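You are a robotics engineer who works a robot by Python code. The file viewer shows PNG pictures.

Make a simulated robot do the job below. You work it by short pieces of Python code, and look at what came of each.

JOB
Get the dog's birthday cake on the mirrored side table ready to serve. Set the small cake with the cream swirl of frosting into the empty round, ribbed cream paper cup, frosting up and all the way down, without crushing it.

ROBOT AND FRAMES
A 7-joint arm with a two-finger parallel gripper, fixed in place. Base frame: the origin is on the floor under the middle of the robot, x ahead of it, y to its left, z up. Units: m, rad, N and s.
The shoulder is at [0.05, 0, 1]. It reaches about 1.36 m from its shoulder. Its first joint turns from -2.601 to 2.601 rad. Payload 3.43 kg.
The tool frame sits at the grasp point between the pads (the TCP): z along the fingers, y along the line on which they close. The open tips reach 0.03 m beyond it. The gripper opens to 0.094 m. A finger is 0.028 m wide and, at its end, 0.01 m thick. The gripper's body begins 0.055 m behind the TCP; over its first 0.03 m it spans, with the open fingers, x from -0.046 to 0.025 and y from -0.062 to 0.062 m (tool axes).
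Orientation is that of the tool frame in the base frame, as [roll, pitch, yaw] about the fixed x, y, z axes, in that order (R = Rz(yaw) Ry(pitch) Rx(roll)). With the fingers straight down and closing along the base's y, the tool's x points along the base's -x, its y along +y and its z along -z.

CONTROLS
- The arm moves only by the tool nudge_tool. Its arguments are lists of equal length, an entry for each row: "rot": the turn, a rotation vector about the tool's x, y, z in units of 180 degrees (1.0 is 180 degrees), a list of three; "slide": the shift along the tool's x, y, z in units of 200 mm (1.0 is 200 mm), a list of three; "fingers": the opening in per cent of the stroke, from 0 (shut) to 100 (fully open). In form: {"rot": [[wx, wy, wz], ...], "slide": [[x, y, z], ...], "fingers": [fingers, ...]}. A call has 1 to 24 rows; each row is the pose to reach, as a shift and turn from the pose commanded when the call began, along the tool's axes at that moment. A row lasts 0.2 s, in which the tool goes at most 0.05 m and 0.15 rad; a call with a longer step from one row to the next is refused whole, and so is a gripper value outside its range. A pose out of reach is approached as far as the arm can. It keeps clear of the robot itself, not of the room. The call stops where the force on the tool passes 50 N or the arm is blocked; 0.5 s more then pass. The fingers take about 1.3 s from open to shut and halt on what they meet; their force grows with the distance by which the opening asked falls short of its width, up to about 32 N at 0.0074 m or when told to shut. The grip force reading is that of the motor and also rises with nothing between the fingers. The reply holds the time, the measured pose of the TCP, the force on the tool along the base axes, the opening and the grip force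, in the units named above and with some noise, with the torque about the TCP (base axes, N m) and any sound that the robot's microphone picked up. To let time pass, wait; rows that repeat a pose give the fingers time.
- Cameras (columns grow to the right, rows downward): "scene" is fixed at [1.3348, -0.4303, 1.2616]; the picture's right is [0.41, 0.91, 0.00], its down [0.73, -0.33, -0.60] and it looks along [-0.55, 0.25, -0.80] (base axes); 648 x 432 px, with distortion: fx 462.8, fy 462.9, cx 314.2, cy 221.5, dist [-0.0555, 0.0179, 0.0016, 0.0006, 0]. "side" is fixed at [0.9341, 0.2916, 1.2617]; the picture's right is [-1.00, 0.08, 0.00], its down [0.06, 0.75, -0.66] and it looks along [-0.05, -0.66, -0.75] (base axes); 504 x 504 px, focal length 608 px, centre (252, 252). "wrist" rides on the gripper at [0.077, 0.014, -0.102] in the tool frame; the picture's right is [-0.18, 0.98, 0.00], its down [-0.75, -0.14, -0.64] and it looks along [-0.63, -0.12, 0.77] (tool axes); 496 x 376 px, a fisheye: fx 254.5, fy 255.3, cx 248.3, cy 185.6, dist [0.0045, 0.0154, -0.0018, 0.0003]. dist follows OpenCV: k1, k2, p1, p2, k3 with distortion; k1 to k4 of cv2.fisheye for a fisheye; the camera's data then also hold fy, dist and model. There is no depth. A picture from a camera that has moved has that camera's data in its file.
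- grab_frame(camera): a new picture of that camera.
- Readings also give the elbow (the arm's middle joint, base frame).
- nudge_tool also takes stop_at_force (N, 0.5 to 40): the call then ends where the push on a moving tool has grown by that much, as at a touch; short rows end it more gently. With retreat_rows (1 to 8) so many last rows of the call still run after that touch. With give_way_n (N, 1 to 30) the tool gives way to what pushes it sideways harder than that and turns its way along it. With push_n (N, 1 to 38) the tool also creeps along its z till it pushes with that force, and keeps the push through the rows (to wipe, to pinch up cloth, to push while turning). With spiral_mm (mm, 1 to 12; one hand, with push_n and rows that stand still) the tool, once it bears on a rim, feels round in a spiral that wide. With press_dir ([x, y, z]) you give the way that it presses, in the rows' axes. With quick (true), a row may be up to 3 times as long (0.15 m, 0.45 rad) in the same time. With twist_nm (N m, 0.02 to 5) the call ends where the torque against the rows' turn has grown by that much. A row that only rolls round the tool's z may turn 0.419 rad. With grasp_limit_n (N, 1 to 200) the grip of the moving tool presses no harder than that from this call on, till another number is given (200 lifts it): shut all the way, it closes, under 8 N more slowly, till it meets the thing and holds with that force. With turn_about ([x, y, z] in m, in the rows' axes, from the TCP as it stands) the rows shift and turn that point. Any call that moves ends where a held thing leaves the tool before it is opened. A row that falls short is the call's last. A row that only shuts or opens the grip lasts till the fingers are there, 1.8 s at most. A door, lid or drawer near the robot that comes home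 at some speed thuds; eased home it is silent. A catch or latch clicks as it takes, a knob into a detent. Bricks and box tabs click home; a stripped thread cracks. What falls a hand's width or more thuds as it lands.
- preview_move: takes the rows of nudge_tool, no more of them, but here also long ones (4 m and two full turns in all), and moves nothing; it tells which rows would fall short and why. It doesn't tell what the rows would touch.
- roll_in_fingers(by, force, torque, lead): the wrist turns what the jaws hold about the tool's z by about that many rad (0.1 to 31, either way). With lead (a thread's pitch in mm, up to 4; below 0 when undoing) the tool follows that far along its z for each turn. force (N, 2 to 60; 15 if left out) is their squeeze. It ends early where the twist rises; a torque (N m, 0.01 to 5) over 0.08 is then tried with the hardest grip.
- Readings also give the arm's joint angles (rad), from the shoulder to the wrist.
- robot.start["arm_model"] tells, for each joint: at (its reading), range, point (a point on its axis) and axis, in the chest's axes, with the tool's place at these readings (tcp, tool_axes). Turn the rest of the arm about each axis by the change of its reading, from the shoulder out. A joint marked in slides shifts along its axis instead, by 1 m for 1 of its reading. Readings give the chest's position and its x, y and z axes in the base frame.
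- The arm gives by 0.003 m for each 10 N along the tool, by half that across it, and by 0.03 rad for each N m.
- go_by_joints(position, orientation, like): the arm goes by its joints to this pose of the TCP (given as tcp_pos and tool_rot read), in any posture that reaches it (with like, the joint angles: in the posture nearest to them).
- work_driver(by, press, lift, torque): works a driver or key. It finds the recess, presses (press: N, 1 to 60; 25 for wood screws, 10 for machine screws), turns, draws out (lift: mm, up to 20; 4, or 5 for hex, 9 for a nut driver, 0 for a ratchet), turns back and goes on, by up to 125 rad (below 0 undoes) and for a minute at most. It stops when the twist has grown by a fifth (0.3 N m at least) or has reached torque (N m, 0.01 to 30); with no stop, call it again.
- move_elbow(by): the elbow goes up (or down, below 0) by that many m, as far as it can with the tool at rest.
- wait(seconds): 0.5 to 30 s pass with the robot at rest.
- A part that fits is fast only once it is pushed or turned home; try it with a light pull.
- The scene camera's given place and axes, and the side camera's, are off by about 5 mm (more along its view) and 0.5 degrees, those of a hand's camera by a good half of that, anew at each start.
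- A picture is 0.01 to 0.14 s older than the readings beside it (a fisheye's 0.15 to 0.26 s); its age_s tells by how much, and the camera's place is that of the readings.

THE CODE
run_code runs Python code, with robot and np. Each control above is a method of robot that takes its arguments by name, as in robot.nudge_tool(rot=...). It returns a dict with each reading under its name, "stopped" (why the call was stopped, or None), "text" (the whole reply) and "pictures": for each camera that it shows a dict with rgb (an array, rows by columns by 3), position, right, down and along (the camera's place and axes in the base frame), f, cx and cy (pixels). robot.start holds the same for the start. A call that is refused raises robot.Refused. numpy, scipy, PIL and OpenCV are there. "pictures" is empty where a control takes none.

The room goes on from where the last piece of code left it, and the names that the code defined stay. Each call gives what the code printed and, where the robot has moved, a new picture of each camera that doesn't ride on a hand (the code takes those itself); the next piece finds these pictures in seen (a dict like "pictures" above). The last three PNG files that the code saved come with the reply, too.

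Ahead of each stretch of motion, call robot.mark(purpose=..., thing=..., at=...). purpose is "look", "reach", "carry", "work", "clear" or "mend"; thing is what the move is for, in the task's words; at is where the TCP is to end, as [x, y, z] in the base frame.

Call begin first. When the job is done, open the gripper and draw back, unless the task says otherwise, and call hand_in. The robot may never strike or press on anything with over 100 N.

Request:
begin()

```text
The code runs in /workdir/runs/start0.
time: 0.0
tcp_pos: [0.6344, -0.3279, 0.8175]
tool_rot: [3.14, -0.001, 3.141]
wrist_force: [0.7, 0.1, -0.1]
torque: [0.02, -0.01, 0.0]
width: 0.0938
finger_force: 0.1
joint angles: [0.51, 1.599, 0.093, 0.077, 0.0, -1.599, -0.51]
elbow: [0.5475, -0.2759, 1.0162]
chest position: [0.0003, -0.0, 1.0]
chest axes: [[1.0, 0.0, 0.0], [0.0, 1.0, 0.0], [0.0, 0.0, 1.0]]
at 0 s; pictures: scene, side
```

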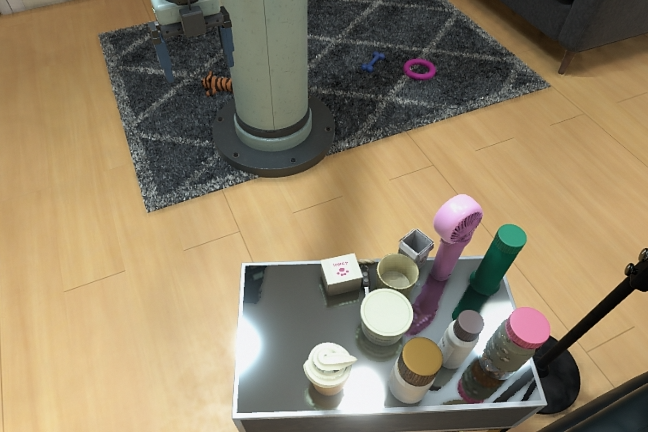

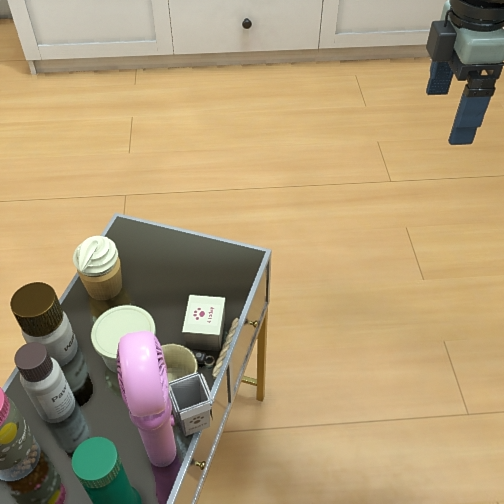

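```python
import cv2
from PIL import Image
print(robot.start.keys())
for k,v in robot.start.items():
    if k not in('pictures','text'): print(k,v)
P=robot.start['pictures']
for c in P: print(c,{k:v for k,v in P[c].items() if k!='rgb'})
def crop(img,x0,y0,x1,y1,s,name):
    Image.fromarray(np.uint8(np.clip(img[y0:y1,x0:x1],0,255))).resize(((x1-x0)*s,(y1-y0)*s),Image.BICUBIC).save(name)
def avg(cam,n=6):
    L=[robot.grab_frame(camera=cam)['pictures'][cam] for i in range(n)]
    p=dict(L[-1]); p['rgb']=np.mean([l['rgb'].astype(float) for l in L],0); return p
S0=avg('scene'); D0=avg('side'); W0=avg('wrist',2)
crop(S0['rgb'],280,210,480,420,5,'a.png')
crop(D0['rgb'],50,220,250,450,5,'b.png')
crop(W0['rgb'],0,0,496,376,2,'c.png')
print({k:v for k,v in W0.items() if k!='rgb'})
```

```text
dict_keys(['stopped', 'text', 'time', 'tcp_pos', 'tool_rot', 'wrist_force', 'torque', 'width', 'finger_force', 'joint angles', 'elbow', 'chest position', 'chest axes', 'pictures', 'arm_model'])
stopped None
time 0.0
tcp_pos [0.6344, -0.3279, 0.8175]
tool_rot [3.14, -0.001, 3.141]
wrist_force [0.7, 0.1, -0.1]
torque [0.02, -0.01, 0.0]
width 0.0938
finger_force 0.1
joint angles [0.51, 1.599, 0.093, 0.077, 0.0, -1.599, -0.51]
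elbow [0.5475, -0.2759, 1.0162]
chest position [0.0003, -0.0, 1.0]
chest axes [[1.0, 0.0, 0.0], [0.0, 1.0, 0.0], [0.0, 0.0, 1.0]]
arm_model {'at': [0.50981, 1.5982, 0.0925, 0.07714, 0.0, -1.5982, -0.50981], 'range': [[-2.56563, 2.56563], [0.66323, 2.40855], [0.0, 0.33161], [0.0, 0.33161], [-2.86234, 2.86234], [-2.00713, 2.00713], [-3.00197, 3.00197]], 'point': [[0.05, 0.0, -0.13], [0.05, 0.0, 0.0], [0.4623, -0.2305, 0.0129], [0.547, -0.2779, 0.0156], [0.547, -0.2779, 0.0156], [0.6342, -0.3267, 0.0183], [0.6342, -0.3267, -0.0467]], 'axis': [[0.0, 0.0, -1.0], [-0.488, -0.8728, 0.0], [0.8725, -0.4878, 0.0274], [0.8725, -0.4878, 0.0274], [0.8725, -0.4878, 0.0274], [-0.488, -0.8728, 0.0001], [0.0, -0.0001, -1.0]], 'slides': [False, False, True, True, False, False, False], 'tcp': [0.6342, -0.3267, -0.1817], 'tool_axes': [[-1.0, 0.0, 0.0], [0.0, 1.0, -0.0001], [0.0, -0.0001, -1.0]]}
scene {'position': array([ 1.3348, -0.4303,  1.2616]), 'right': array([0.4115, 0.9114, 0.    ]), 'down': array([ 0.7265, -0.328 , -0.6039]), 'along': array([-0.5504,  0.2485, -0.7971]), 'f': 462.8, 'cx': 314.2, 'cy': 221.5, 'fy': 462.9, 'dist': array([-0.0555,  0.0179,  0.0016,  0.0006,  0.    ]), 'model': 'radial', 'age_s': 0.101}
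wrist {'position': array([ 0.557 , -0.3115,  0.9186]), 'right': array([ 0.1836,  0.983 , -0.0023]), 'down': array([ 0.7547, -0.1395,  0.6411]), 'along': array([ 0.6298, -0.1194, -0.7675]), 'f': 254.5, 'cx': 248.3, 'cy': 185.6, 'fy': 255.3, 'dist': array([ 0.0045,  0.0154, -0.0018,  0.0003]), 'model': 'fisheye', 'age_s': 0.17}
side {'position': array([0.9341, 0.2916, 1.2617]), 'right': array([-0.997 ,  0.0768,  0.    ]), 'down': array([ 0.0579,  0.7516, -0.657 ]), 'along': array([-0.0505, -0.6551, -0.7539]), 'f': 607.7, 'cx': 252.0, 'cy': 252.0, 'age_s': 0.068}
{'position': array([ 0.557 , -0.3115,  0.9186]), 'right': array([ 0.1836,  0.983 , -0.0023]), 'down': array([ 0.7547, -0.1395,  0.6411]), 'along': array([ 0.6298, -0.1194, -0.7675]), 'f': 254.5, 'cx': 248.3, 'cy': 185.6, 'fy': 255.3, 'dist': array([ 0.0045,  0.0154, -0.0018,  0.0003]), 'model': 'fisheye', 'age_s': 0.17}
at 0 s; pictures: a.png, b.png, c.png
```

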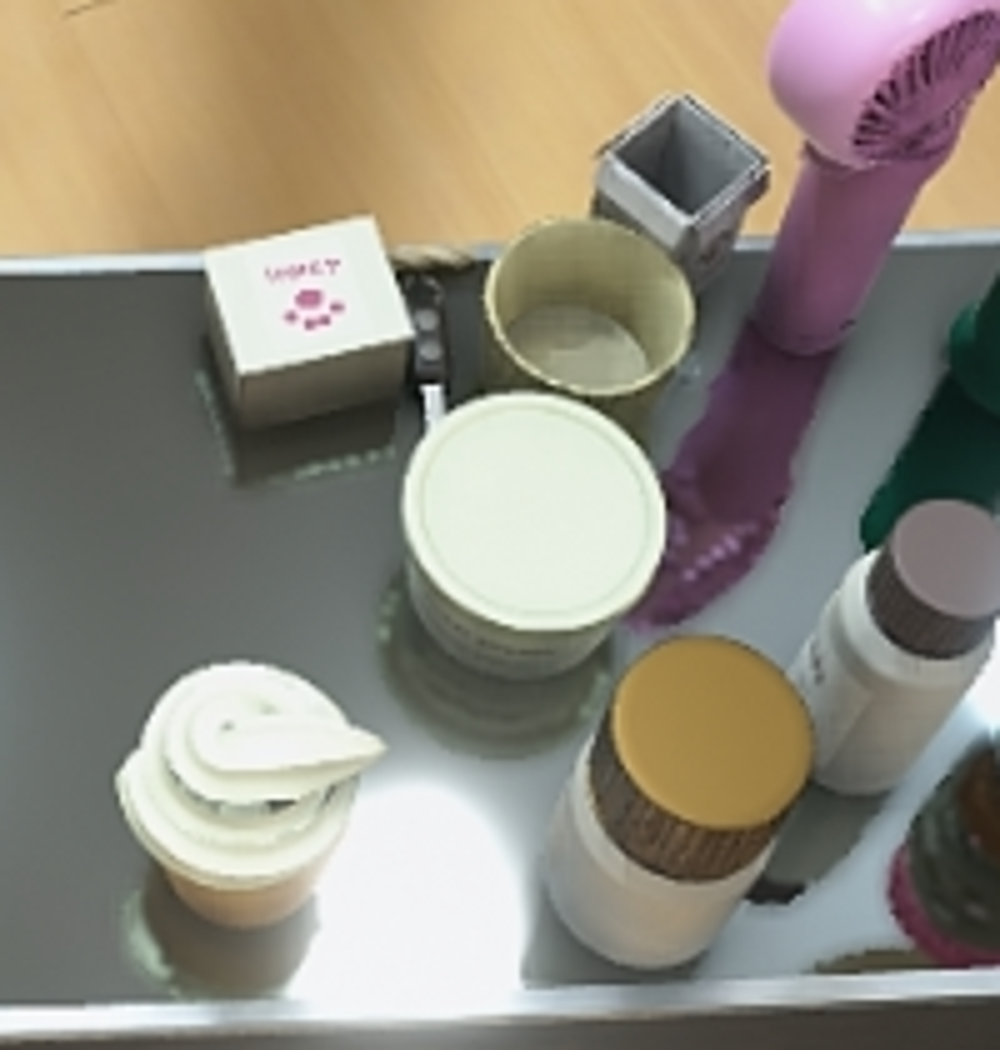

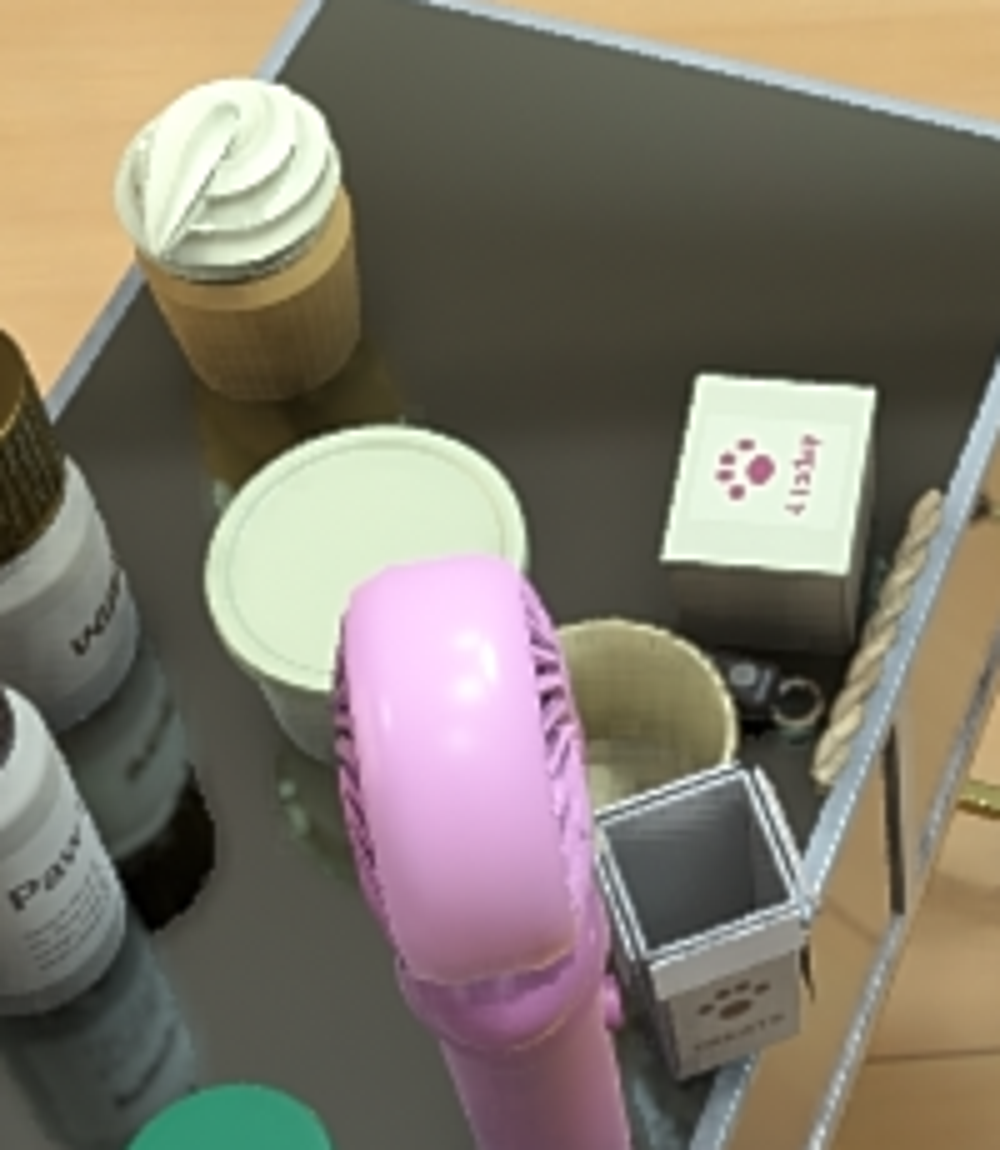

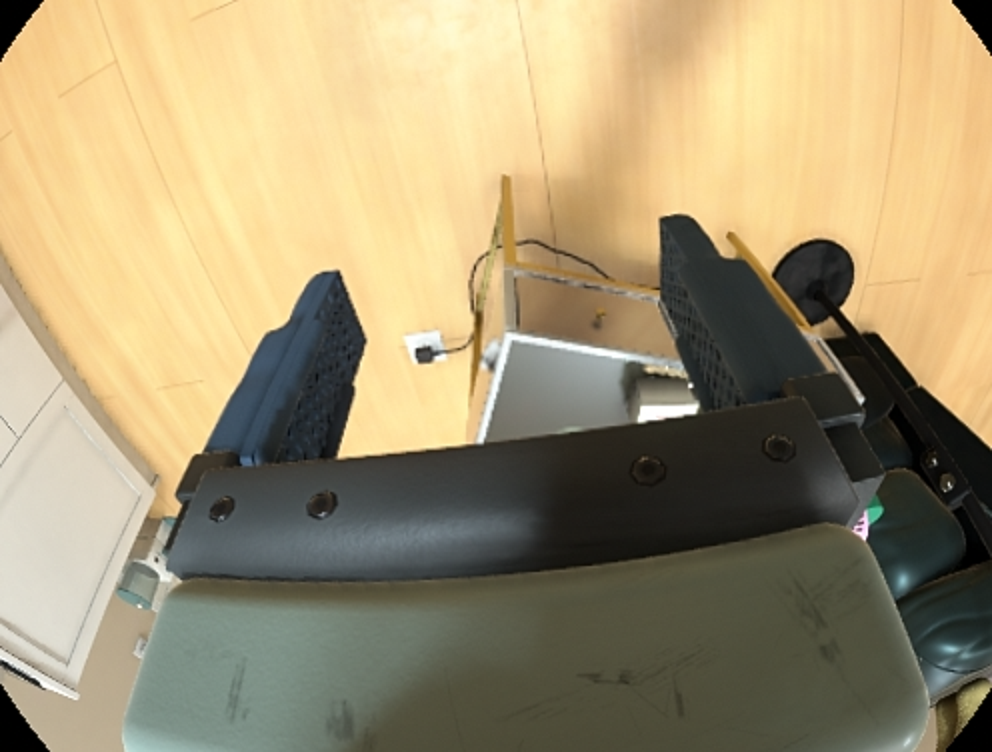

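```python
from scipy.optimize import least_squares
from scipy.spatial.transform import Rotation as Rot
def Rm(p): return np.stack([p['right'],p['down'],p['along']],1)
def K(p): return np.array([[p['f'],0,p['cx']],[0,p.get('fy',p['f']),p['cy']],[0,0,1.]])
def ray(p,u,v):
    pt=np.array([[[u,v]]],float)
    if p.get('model')=='fisheye': n=cv2.fisheye.undistortPoints(pt,K(p),np.array(p['dist'],float))[0,0]
    else: n=cv2.undistortPoints(pt,K(p),np.array(p.get('dist',np.zeros(5)),float))[0,0]
    d=Rm(p)@np.array([n[0],n[1],1]); return np.array(p['position']),d/np.linalg.norm(d)
def proj(p,X):
    X=np.atleast_2d(np.array(X,float)); c=(X-p['position'])@Rm(p)
    if p.get('model')=='fisheye': return cv2.fisheye.projectPoints(c[:,None,:],np.zeros(3),np.zeros(3),K(p),np.array(p['dist'],float))[0][:,0]
    return cv2.projectPoints(c,np.zeros(3),np.zeros(3),K(p),np.array(p.get('dist',np.zeros(5)),float))[0][:,0]
def tri(*obs):
    A=np.zeros((3,3));b=np.zeros(3);rs=[ray(p,*uv) for p,uv in obs]
    for o,d in rs: M=np.eye(3)-np.outer(d,d);A+=M;b+=M@o
    X=np.linalg.solve(A,b); return X.round(4),[round(float(np.linalg.norm(np.cross(X-o,d))),4) for o,d in rs]
def onz(p,uv,z):
    o,d=ray(p,*uv); return o+d*(z-o[2])/d[2]
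s=lambda x,y:(280+(x+.5)/5-.5,210+(y+.5)/5-.5)
d=lambda x,y:(50+(x+.5)/5-.5,220+(y+.5)/5-.5)
pairs={'box1':(s(204,251),d(877,387)),'box2':(s(373,215),d(848,574)),'box3':(s(414,337),d(662,558)),'box4':(s(239,376),d(697,374)),'paw':(s(309,298),d(760,469)),
'tip':(s(387,746),d(157,260)),'tab1':((242,263.5),(270.5,250.5)),'tab2':((232.5,418),(117,214.5)),
'sq1':(s(680,95),d(808,905)),'sq2':(s(768,163),d(648,962)),'sq3':(s(692,225),d(592,818)),'sq4':(s(600,153),d(750,764)),
'green':((512,235.5),(94,458)),'gold':(s(712,732),(33,298)),'paws':(s(955,560),(30,355))}
for k,(a,b) in pairs.items(): print(k,*tri((S0,a),(D0,b)))
crop(S0['rgb'],295,330,375,410,12,'a.png')
crop(D0['rgb'],60,228,140,308,12,'b.png')
crop(S0['rgb'],360,220,440,300,12,'c.png')
```

```text
box1 [ 0.9325 -0.2365  0.5587] [0.0, 0.0]
box2 [ 0.9434 -0.1738  0.5578] [0.0001, 0.0001]
box3 [ 0.9943 -0.1837  0.5568] [0.0002, 0.0002]
box4 [ 0.9838 -0.2463  0.5576] [0.0005, 0.0005]
paw [ 0.9662 -0.2106  0.5587] [0.0006, 0.0006]
tip [ 1.1332 -0.2696  0.5953] [0.0003, 0.0003]
tab1 [ 0.8524 -0.3627  0.5108] [0.0011, 0.0011]
tab2 [ 1.1113 -0.4693  0.5063] [0.0001, 0.0001]
sq1 [ 0.9578 -0.0594  0.5866] [0.0013, 0.0013]
sq2 [ 0.9965 -0.0471  0.5871] [0.0014, 0.0014]
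sq3 [ 1.0095 -0.0863  0.5889] [0.0005, 0.0005]
sq4 [ 0.9699 -0.0992  0.5879] [0.0, 0.0]
green [1.0755 0.0339 0.6616] [0.0012, 0.0012]
gold [ 1.1787 -0.1953  0.6359] [0.0008, 0.0008]
paws [ 1.1661 -0.1057  0.6426] [0.0006, 0.0006]
at 0 s; pictures: a.png, b.png, c.png
```

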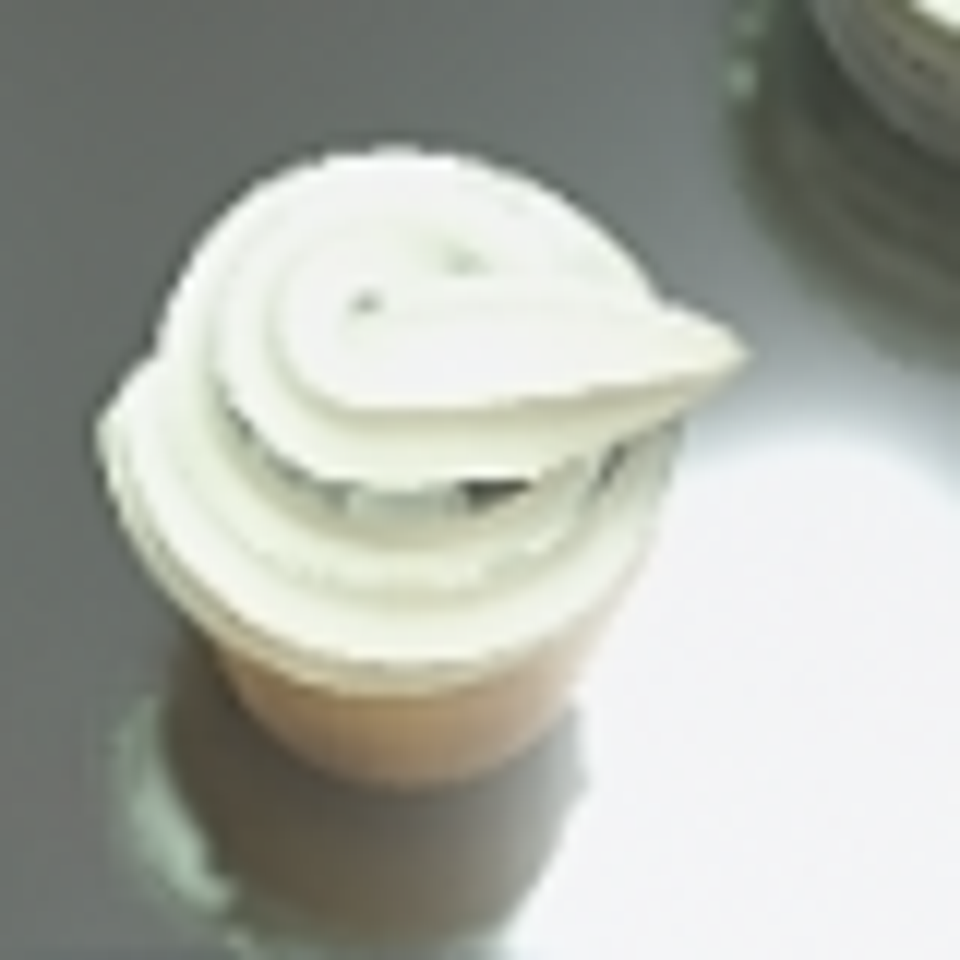

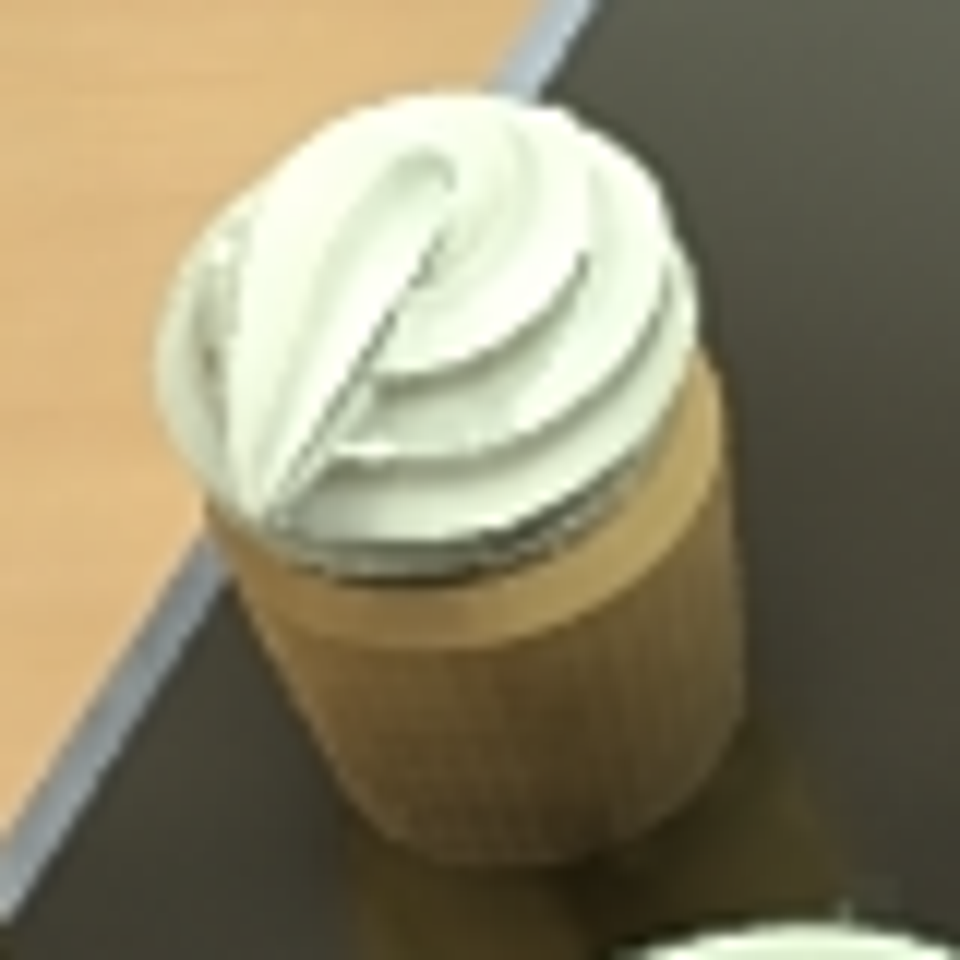

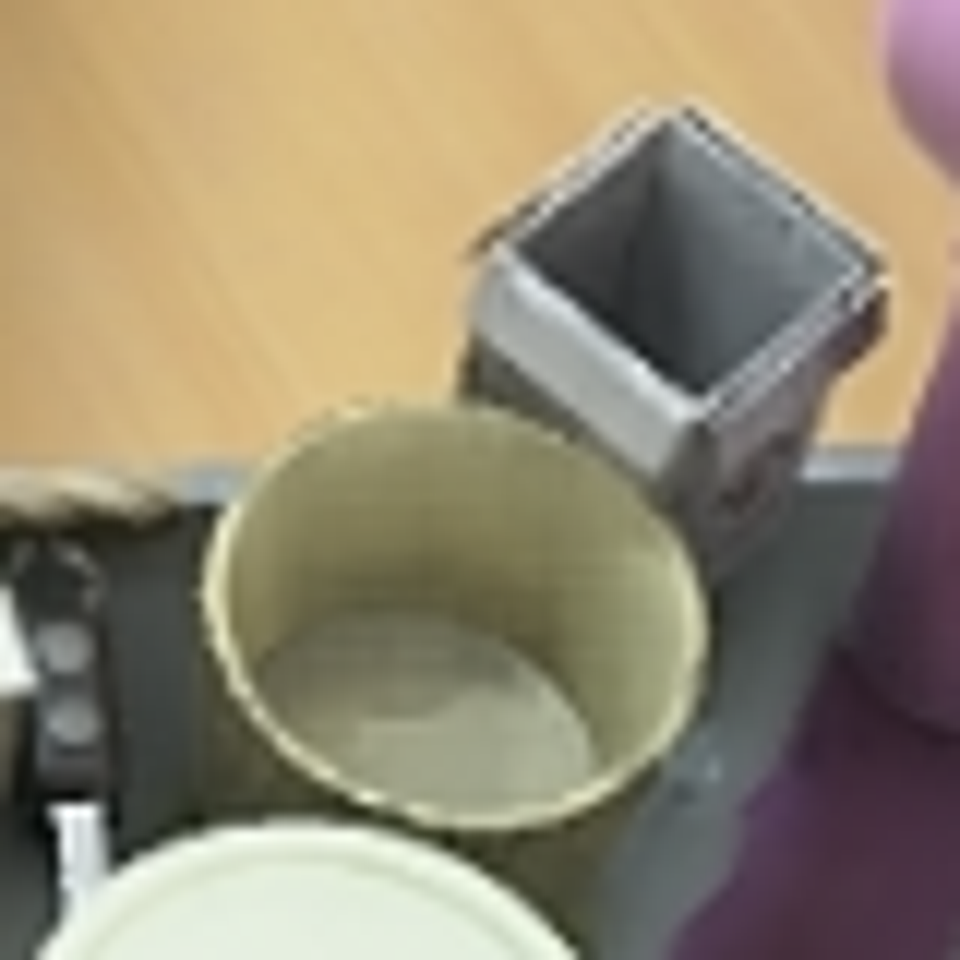

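```python
def mk(x0,y0,sc): return lambda pts:[(x0+(x+.5)/sc-.5,y0+(y+.5)/sc-.5) for x,y in pts]
sa=mk(295,330,12);db=mk(60,228,12);sc=mk(360,220,12);d5=mk(50,220,5);s5=mk(280,210,5)
def fitc(obs,x0,z=None):
    def f(x):
        zz=x[3] if z is None else z
        return [np.linalg.norm(onz(p,uv,zz)[:2]-x[:2])-x[2] for p,pts in obs for uv in pts]
    r=least_squares(f,x0 if z is None else x0[:3]); return r.x.round(4),np.std(r.fun).round(5)
rimS=sc([(212,590),(235,505),(300,435),(400,405),(500,416),(600,465),(675,540),(702,630),(680,720),(600,795),(490,822),(370,798),(270,725),(225,655)])
rimD=d5([(565,630),(615,621),(670,635),(715,675),(735,725),(730,760)])
print('rim',fitc([(S0,rimS),(D0,rimD)],[1,-.12,.035,.55]))
flS=sc([(255,680),(300,630),(380,607),(460,618),(540,665),(585,725),(595,765)])
for z in(.507,.51,.513): print('floor',z,fitc([(S0,flS)],[1,-.12,.035,.55],z))
botS=sa([(240,705),(290,757),(350,785),(410,792),(480,780),(540,740),(570,700)])
botD=db([(350,800),(400,845),(470,868),(540,868),(620,843),(690,790),(740,715)])
print('cake bottom',fitc([(S0,botS),(D0,botD)],[1.1,-.3,.03,.51]))
for z in(.505,.508,.511): print(z,fitc([(S0,botS)],[1.1,-.3,.03,.51],z),fitc([(D0,botD)],[1.1,-.3,.03,.51],z))
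topD=db([(225,560),(280,615),(350,645),(440,653),(530,635),(620,585),(690,510),(722,430),(715,380)])
for z in(.55,.555,.56,.565,.57): print('top',z,fitc([(D0,topD)],[1.1,-.3,.03,.51],z))
lidS=s5([(403,505),(430,435),(520,392),(610,422),(665,520),(630,600),(540,630),(440,585)])
lidD=d5([(205,580),(240,495),(310,442),(390,425),(480,455),(528,540),(240,660),(320,690)])
print('lid',fitc([(S0,lidS),(D0,lidD)],[1.1,-.2,.04,.57]))
print('fan',tri((S0,(459,216)),(D0,(141,378))), onz(S0,(439,274),.508), onz(D0,(162,455),.508))
crop(S0['rgb'],410,180,510,300,8,'a.png')
crop(D0['rgb'],100,320,230,480,7,'b.png')
```

```text
rim (array([ 1.0108, -0.1237,  0.0355,  0.564 ]), np.float64(0.0004))
floor 0.507 (array([ 1.0059, -0.1188,  0.0281]), np.float64(0.00025))
floor 0.51 (array([ 1.0072, -0.12  ,  0.028 ]), np.float64(0.00025))
floor 0.513 (array([ 1.0085, -0.1212,  0.0278]), np.float64(0.00025))
cake bottom (array([ 1.119 , -0.3076,  0.0261,  0.5105]), np.float64(0.00041))
0.505 (array([ 1.1166, -0.307 ,  0.0267]), np.float64(0.00011)) (array([ 1.1209, -0.3124,  0.0268]), np.float64(0.00024))
0.508 (array([ 1.1174, -0.3074,  0.0266]), np.float64(0.00011)) (array([ 1.1202, -0.31  ,  0.0267]), np.float64(0.00024))
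0.511 (array([ 1.1183, -0.3079,  0.0265]), np.float64(0.00011)) (array([ 1.1194, -0.3076,  0.0266]), np.float64(0.00024))
top 0.55 (array([ 1.1225, -0.3184,  0.0324]), np.float64(0.00032))
top 0.555 (array([ 1.1212, -0.3141,  0.0322]), np.float64(0.00031))
top 0.56 (array([ 1.1198, -0.3098,  0.032 ]), np.float64(0.00031))
top 0.565 (array([ 1.1185, -0.3056,  0.0317]), np.float64(0.00031))
top 0.57 (array([ 1.1172, -0.3013,  0.0315]), np.float64(0.00031))
lid (array([ 1.0735, -0.1823,  0.0429,  0.5693]), np.float64(0.00047))
fan (array([ 1.025 , -0.0393,  0.6896]), [0.0016, 0.0016]) [ 1.02458787 -0.03173218  0.508     ] [ 1.02430563 -0.03005677  0.508     ]
at 0 s; pictures: a.png, b.png
```

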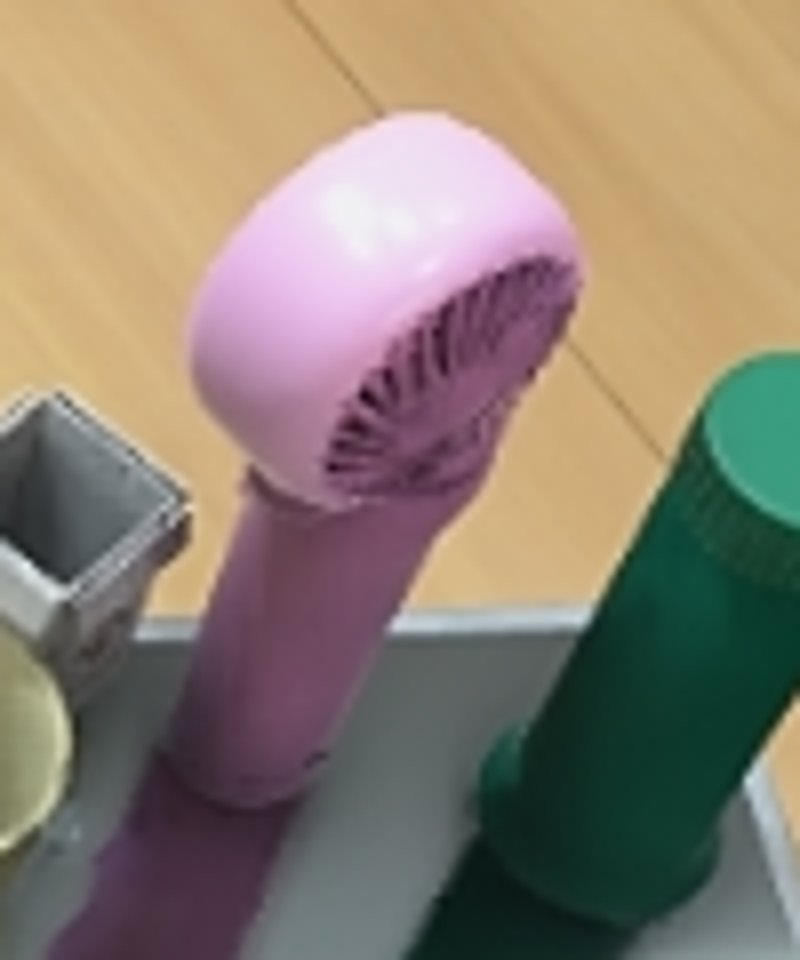

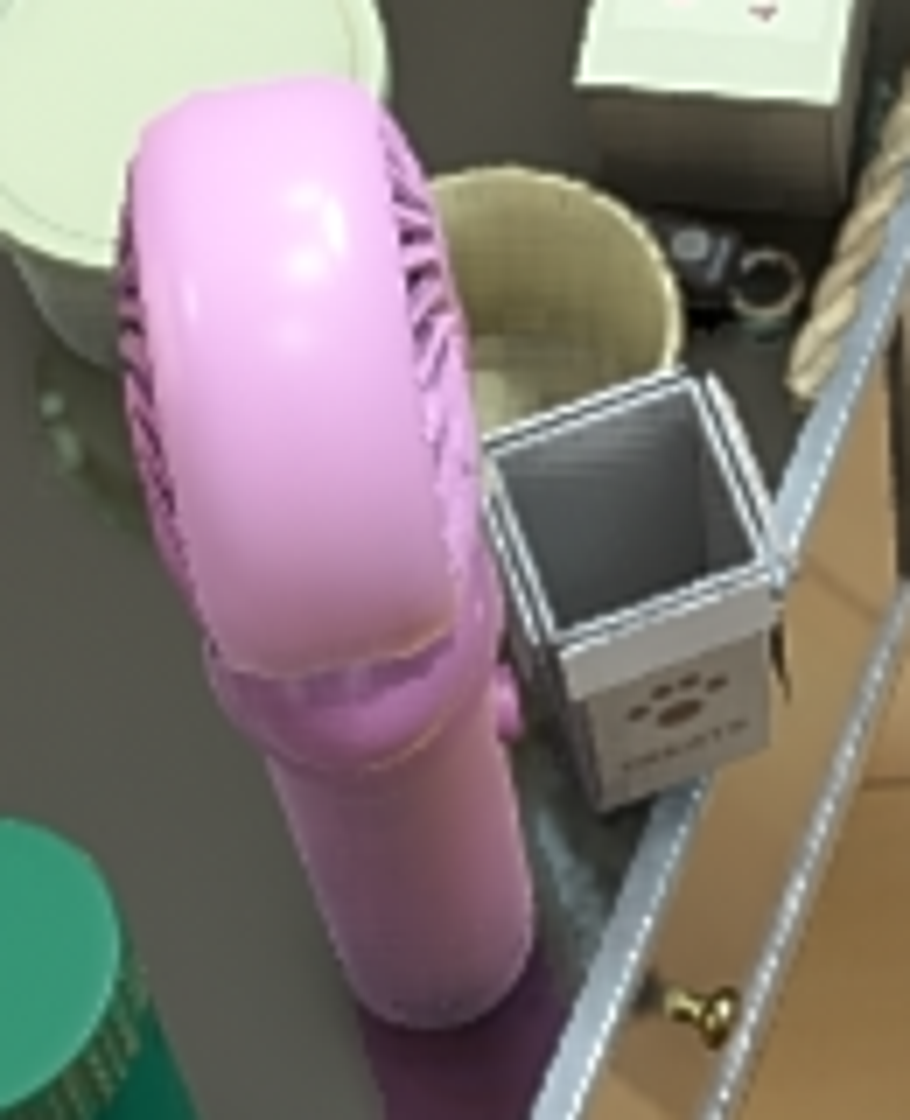

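```python
def Rlean(phi,th):
    phi,th=np.radians([phi,th]); h=np.array([np.cos(phi),np.sin(phi),0]);up=np.array([0,0,1.])
    z=-(h*np.sin(th)+up*np.cos(th)); x=h*np.cos(th)-up*np.sin(th); return np.stack([x,np.cross(z,x),z],1)
def pose(r): return np.array(r['tcp_pos']),Rot.from_euler('xyz',r['tool_rot']).as_matrix()
def meas(n=8):
    L=[robot.grab_frame(camera='wrist') for i in range(n)]
    return L
r=robot.grab_frame(camera='wrist'); print(r['text'])
cmd=[np.array([0.6343,-0.3273,0.818]),Rlean(180,0)]
def rows(poses,f):
    p0,R0=cmd
    return dict(rot=[list(Rot.from_matrix(R0.T@R).as_rotvec()/np.pi) for p,R in poses],slide=[list(R0.T@(p-p0)/.2) for p,R in poses],fingers=list(f) if hasattr(f,'__len__') else [f]*len(poses))
Rg=Rlean(-120,30); pg=np.array([1.119,-.3076,.562])-Rg[:,2]*.02
Rp=Rlean(-75,30); pp=np.array([1.0108,-.1237,.572])-Rp[:,2]*.02
print(robot.preview_move(**rows([(pg-Rg[:,2]*.1,Rg),(pg,Rg),(pg+[0,0,.1],Rg),(pp+[0,0,.08],Rp),(pp,Rp)],100))['text'])
crop(S0['rgb'],130,0,250,100,8,'a.png')
crop(D0['rgb'],400,0,504,160,6,'b.png')
```

```text
taken
every row is in reach
at 0 s; pictures: scene, side, a.png, b.png
```

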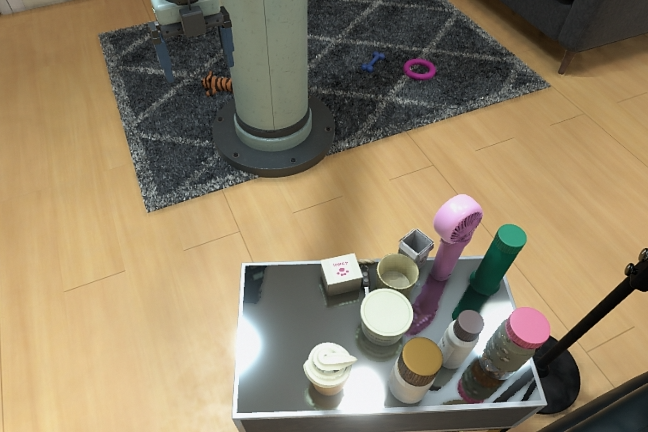

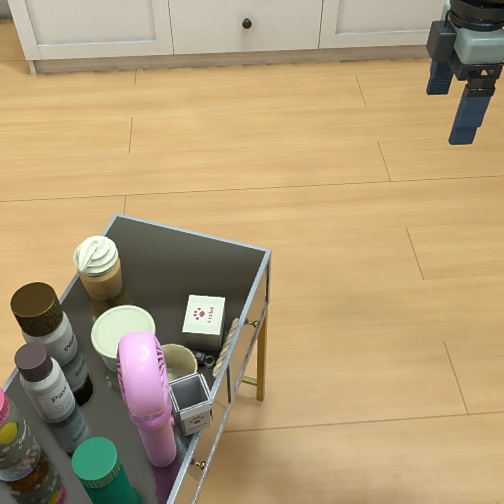

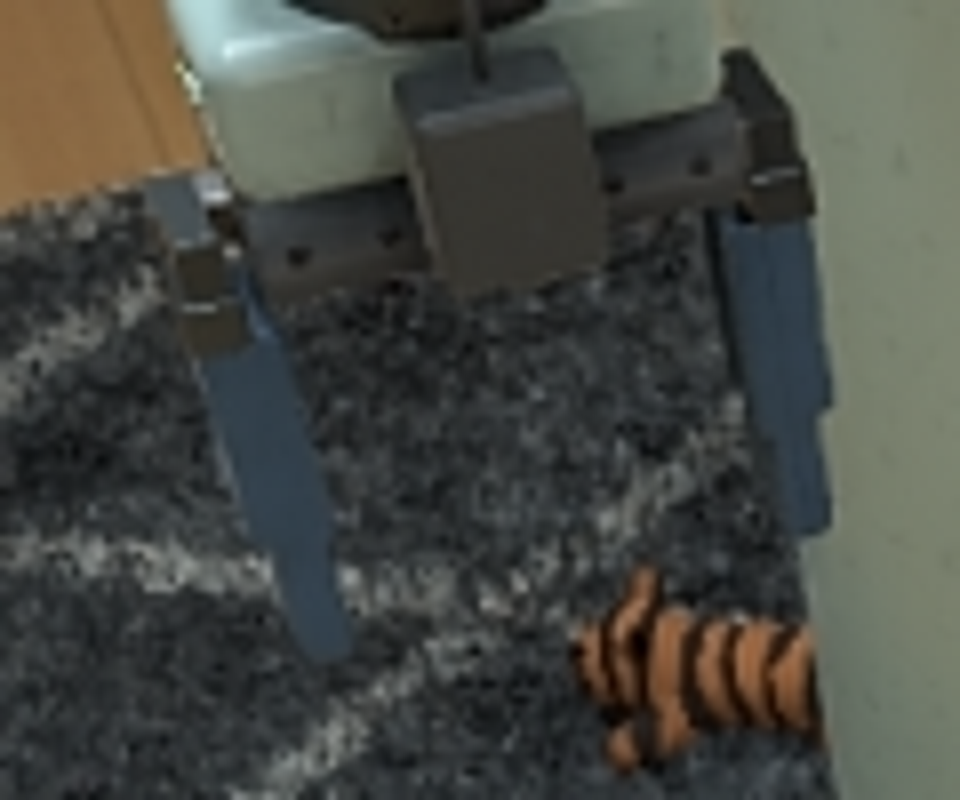

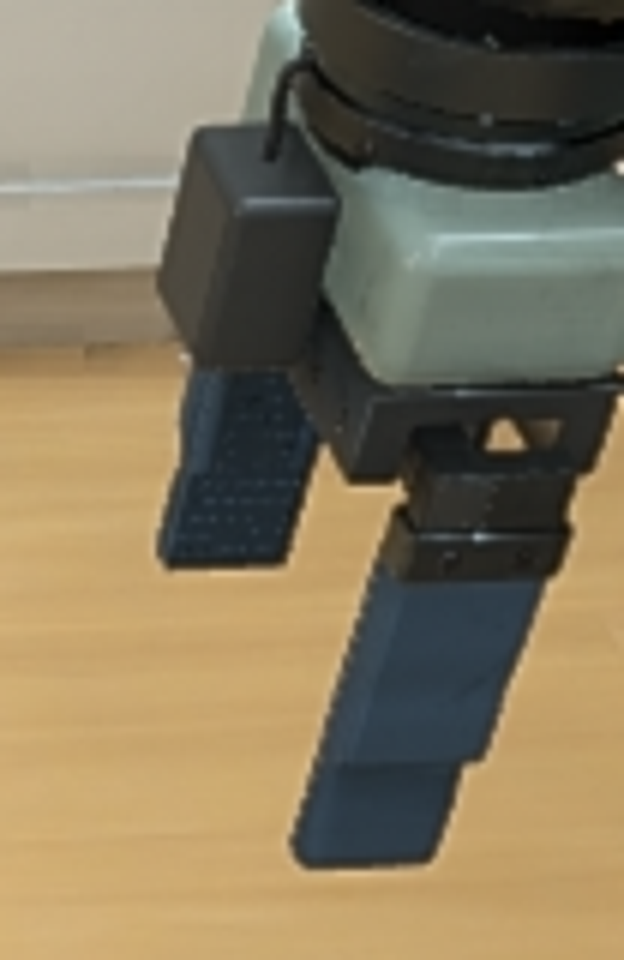

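```python
def ease(n): 
    t=np.arange(1,n+1)/n; return t*t*(3-2*t)
def line(p,R,n):
    p0,R0=cmd; w=Rot.from_matrix(R0.T@R).as_rotvec()
    return [(p0+(np.array(p)-p0)*u,R0@Rot.from_rotvec(w*u).as_matrix()) for u in ease(n)]
def run(poses,f,**kw):
    r=robot.nudge_tool(**rows(poses,f),**kw)
    cmd[0],cmd[1]=poses[-1] if not r['stopped'] else pose(r)
    p,R=pose(r); print(r['text']); print('err',(p-cmd[0]).round(4),Rot.from_matrix(R@cmd[1].T).as_rotvec().round(4)); return r
pre=pg-Rg[:,2]*.075
robot.mark(purpose='reach',thing='small cake with the cream swirl of frosting',at=list(pre))
r1=run(line(pre,Rg,18),100)
S1=avg('scene'); D1=avg('side'); W1=avg('wrist')
crop(W1['rgb'],0,0,496,376,3,'a.png')
crop(D1['rgb'],30,100,230,320,5,'b.png')
crop(S1['rgb'],200,230,420,432,5,'c.png')
```

```text
time: 4.0
tcp_pos: [1.0951, -0.3489, 0.6436]
tool_rot: [3.141, 0.526, -2.096]
wrist_force: [0.4, -0.7, 0.0]
torque: [0.02, 0.01, 0.0]
width: 0.0938
finger_force: 0.1
joint angles: [0.414, 1.403, 0.307, 0.293, 0.534, -1.372, -1.559]
elbow: [0.9561, -0.397, 0.8315]
joints allow a turn about the tool's z of: [4.538, -1.396]
chest position: [0.0003, -0.0, 1.0]
chest axes: [[1.0, 0.0, 0.0], [0.0, 1.0, 0.0], [0.0, 0.0, 1.0]]
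err [-0.0002 -0.0002 -0.0007] [ 0.0023 -0.0008 -0.0013]
at 4 s; pictures: scene, side, a.png, b.png, c.png
```

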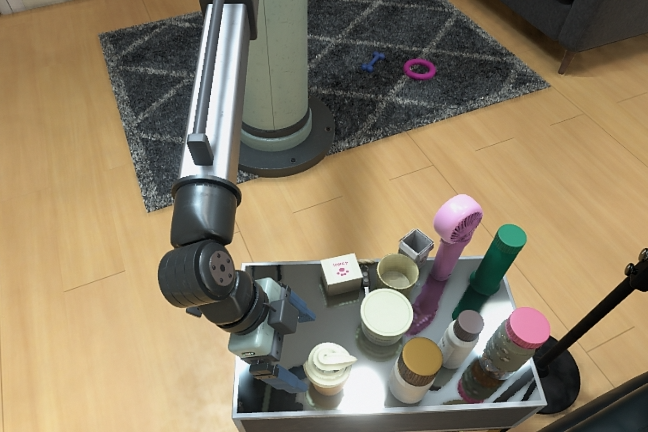

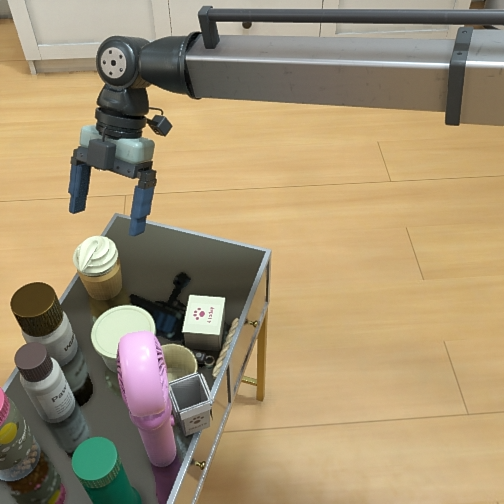

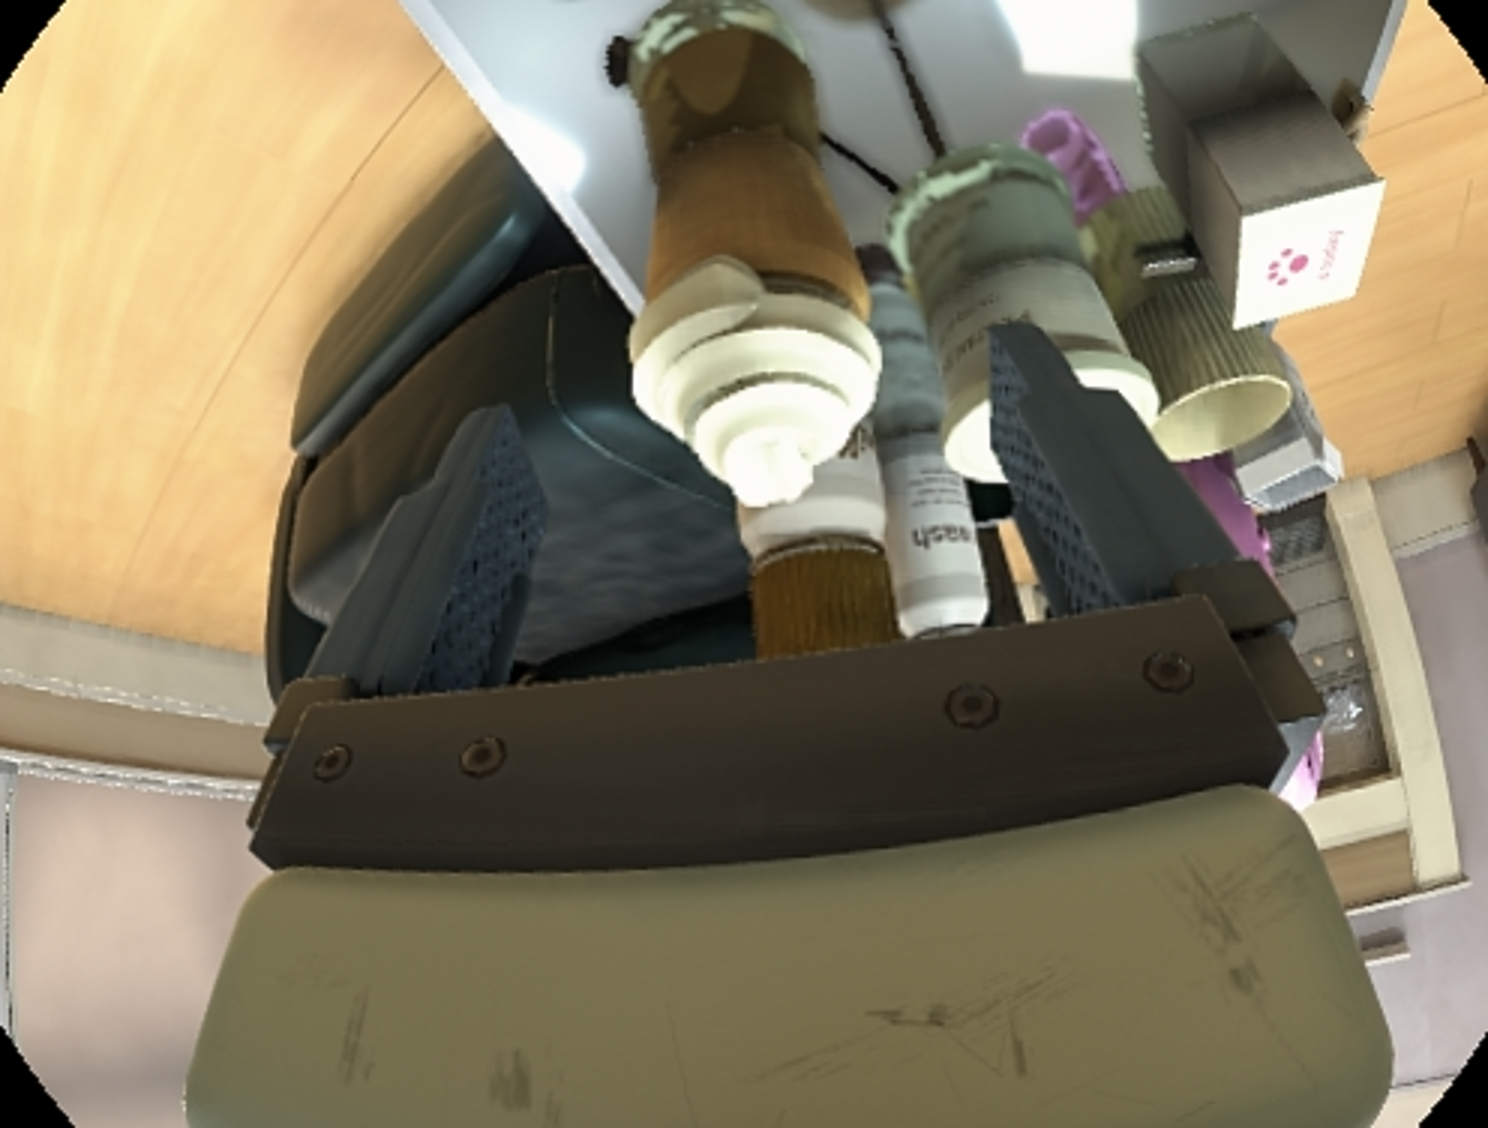

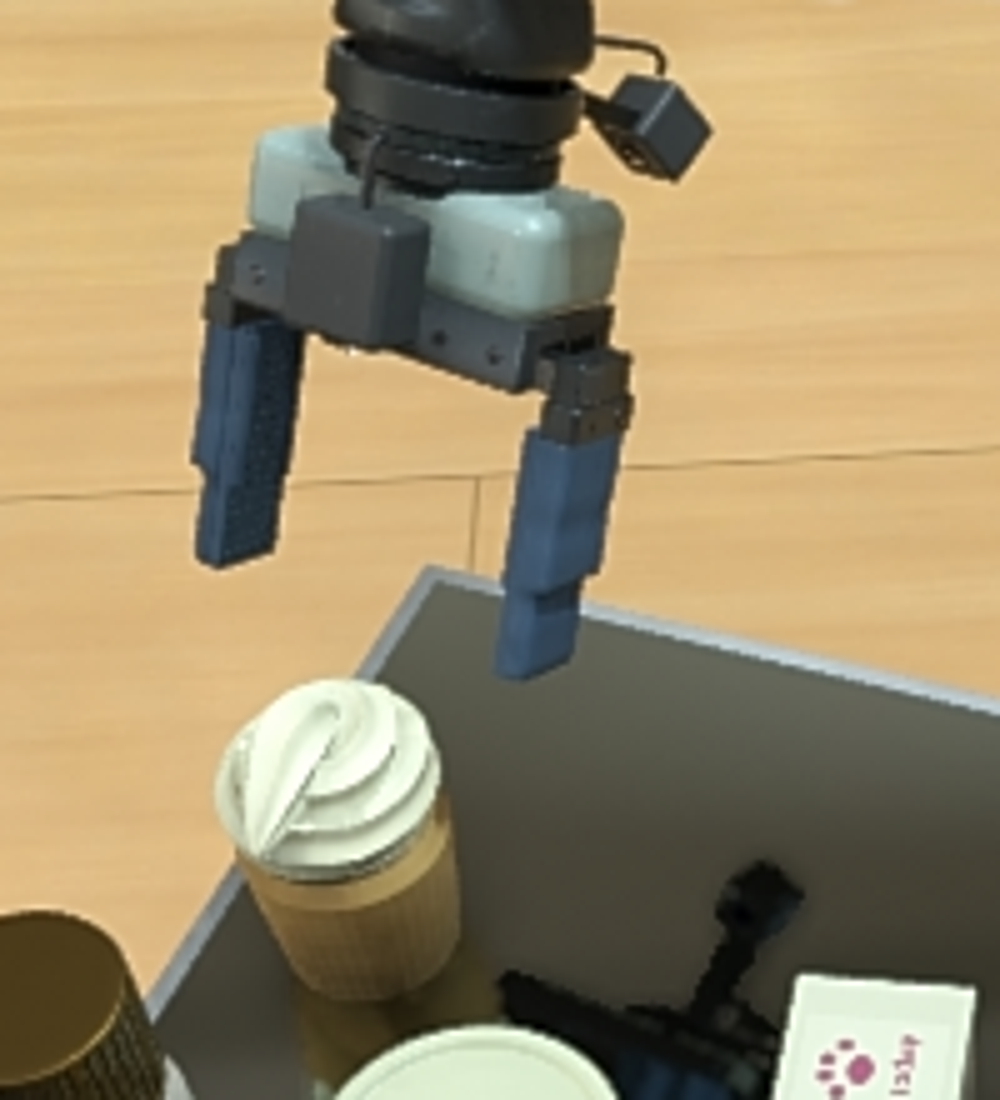

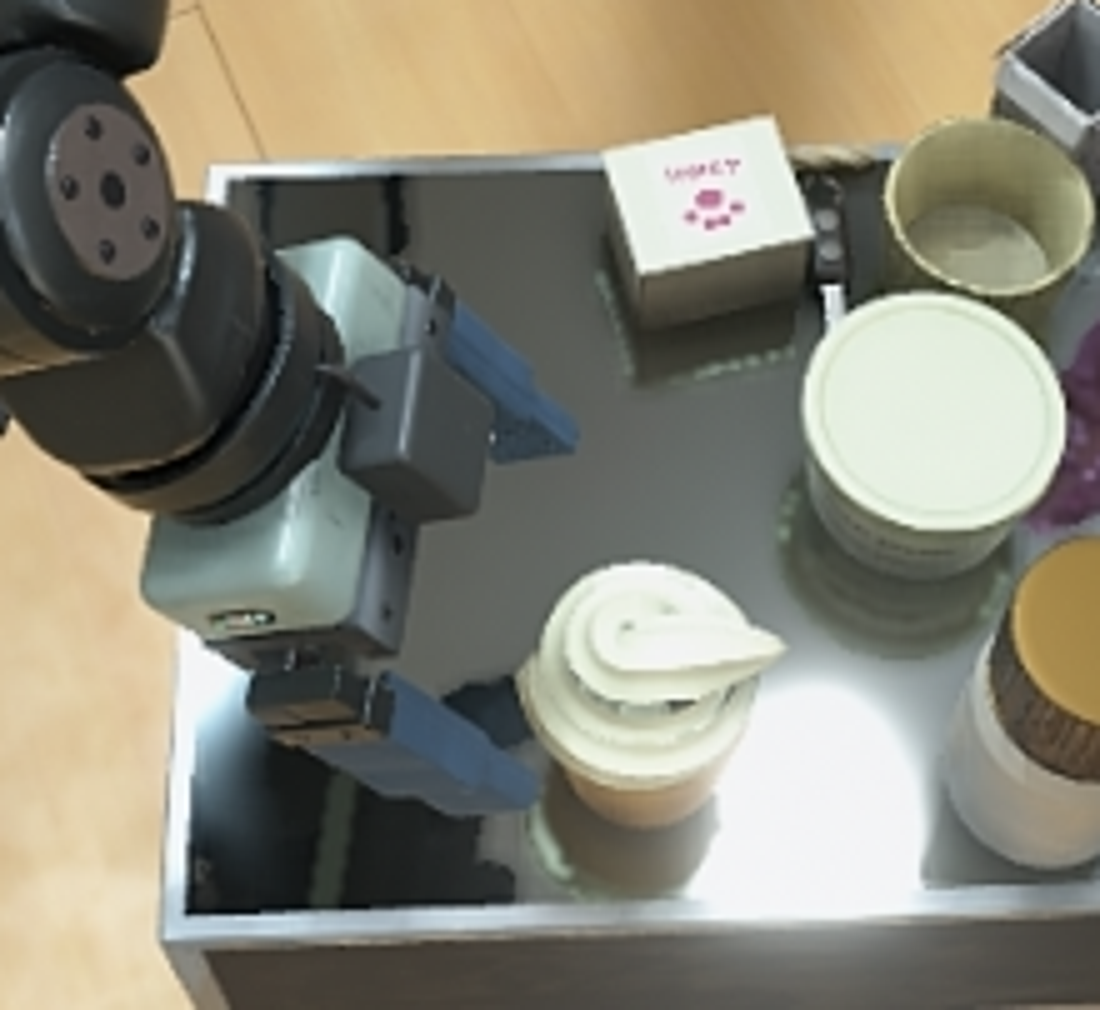

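```python
from PIL import ImageDraw
def circ(x,y,r,z,n=48):
    a=np.linspace(0,2*np.pi,n); return np.stack([x+r*np.cos(a),y+r*np.sin(a),0*a+z],1)
def over(p,box,sc,curves,name,gain=1):
    x0,y0,x1,y1=box
    im=Image.fromarray(np.uint8(np.clip(255*(p['rgb'][y0:y1,x0:x1]/255.)**(1/gain),0,255))).resize(((x1-x0)*sc,(y1-y0)*sc),Image.BICUBIC); dr=ImageDraw.Draw(im)
    for c in curves:
        q=(proj(p,c)-[x0,y0]+.5)*sc-.5; dr.line([tuple(a) for a in q],fill=(255,0,0),width=1)
    im.save(name)
def fing(p,R,w):
    return [p+np.array([[.014,sg*w/2,-.04],[.014,sg*w/2,.03],[-.014,sg*w/2,.03],[-.014,sg*w/2,-.04]])@R.T for sg in(1,-1)]
p1,R1=pose(r1)
C=fing(p1,R1,.0938)+[circ(1.119,-.3076,.0263,.51),circ(1.119,-.3076,.032,.562),circ(1.0108,-.1237,.0355,.564),circ(1.0108,-.1237,.03,.51)]
over(W1,(130,10,470,230),4,C,'a.png',1.3)
over(D1,(55,150,175,310),7,C,'b.png',1.3)
over(S1,(255,280,375,410),8,C,'c.png',1.3)
print({k:v for k,v in W1.items() if k!='rgb'})
```

```text
{'position': array([ 1.024 , -0.4438,  0.6926]), 'right': array([-0.7707,  0.63  ,  0.0952]), 'down': array([0.2889, 0.2124, 0.9335]), 'along': array([ 0.5678,  0.747 , -0.3458]), 'f': 254.5, 'cx': 248.3, 'cy': 185.6, 'fy': 255.3, 'dist': array([ 0.0045,  0.0154, -0.0018,  0.0003]), 'model': 'fisheye', 'age_s': 0.182}
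at 4 s; pictures: a.png, b.png, c.png
```

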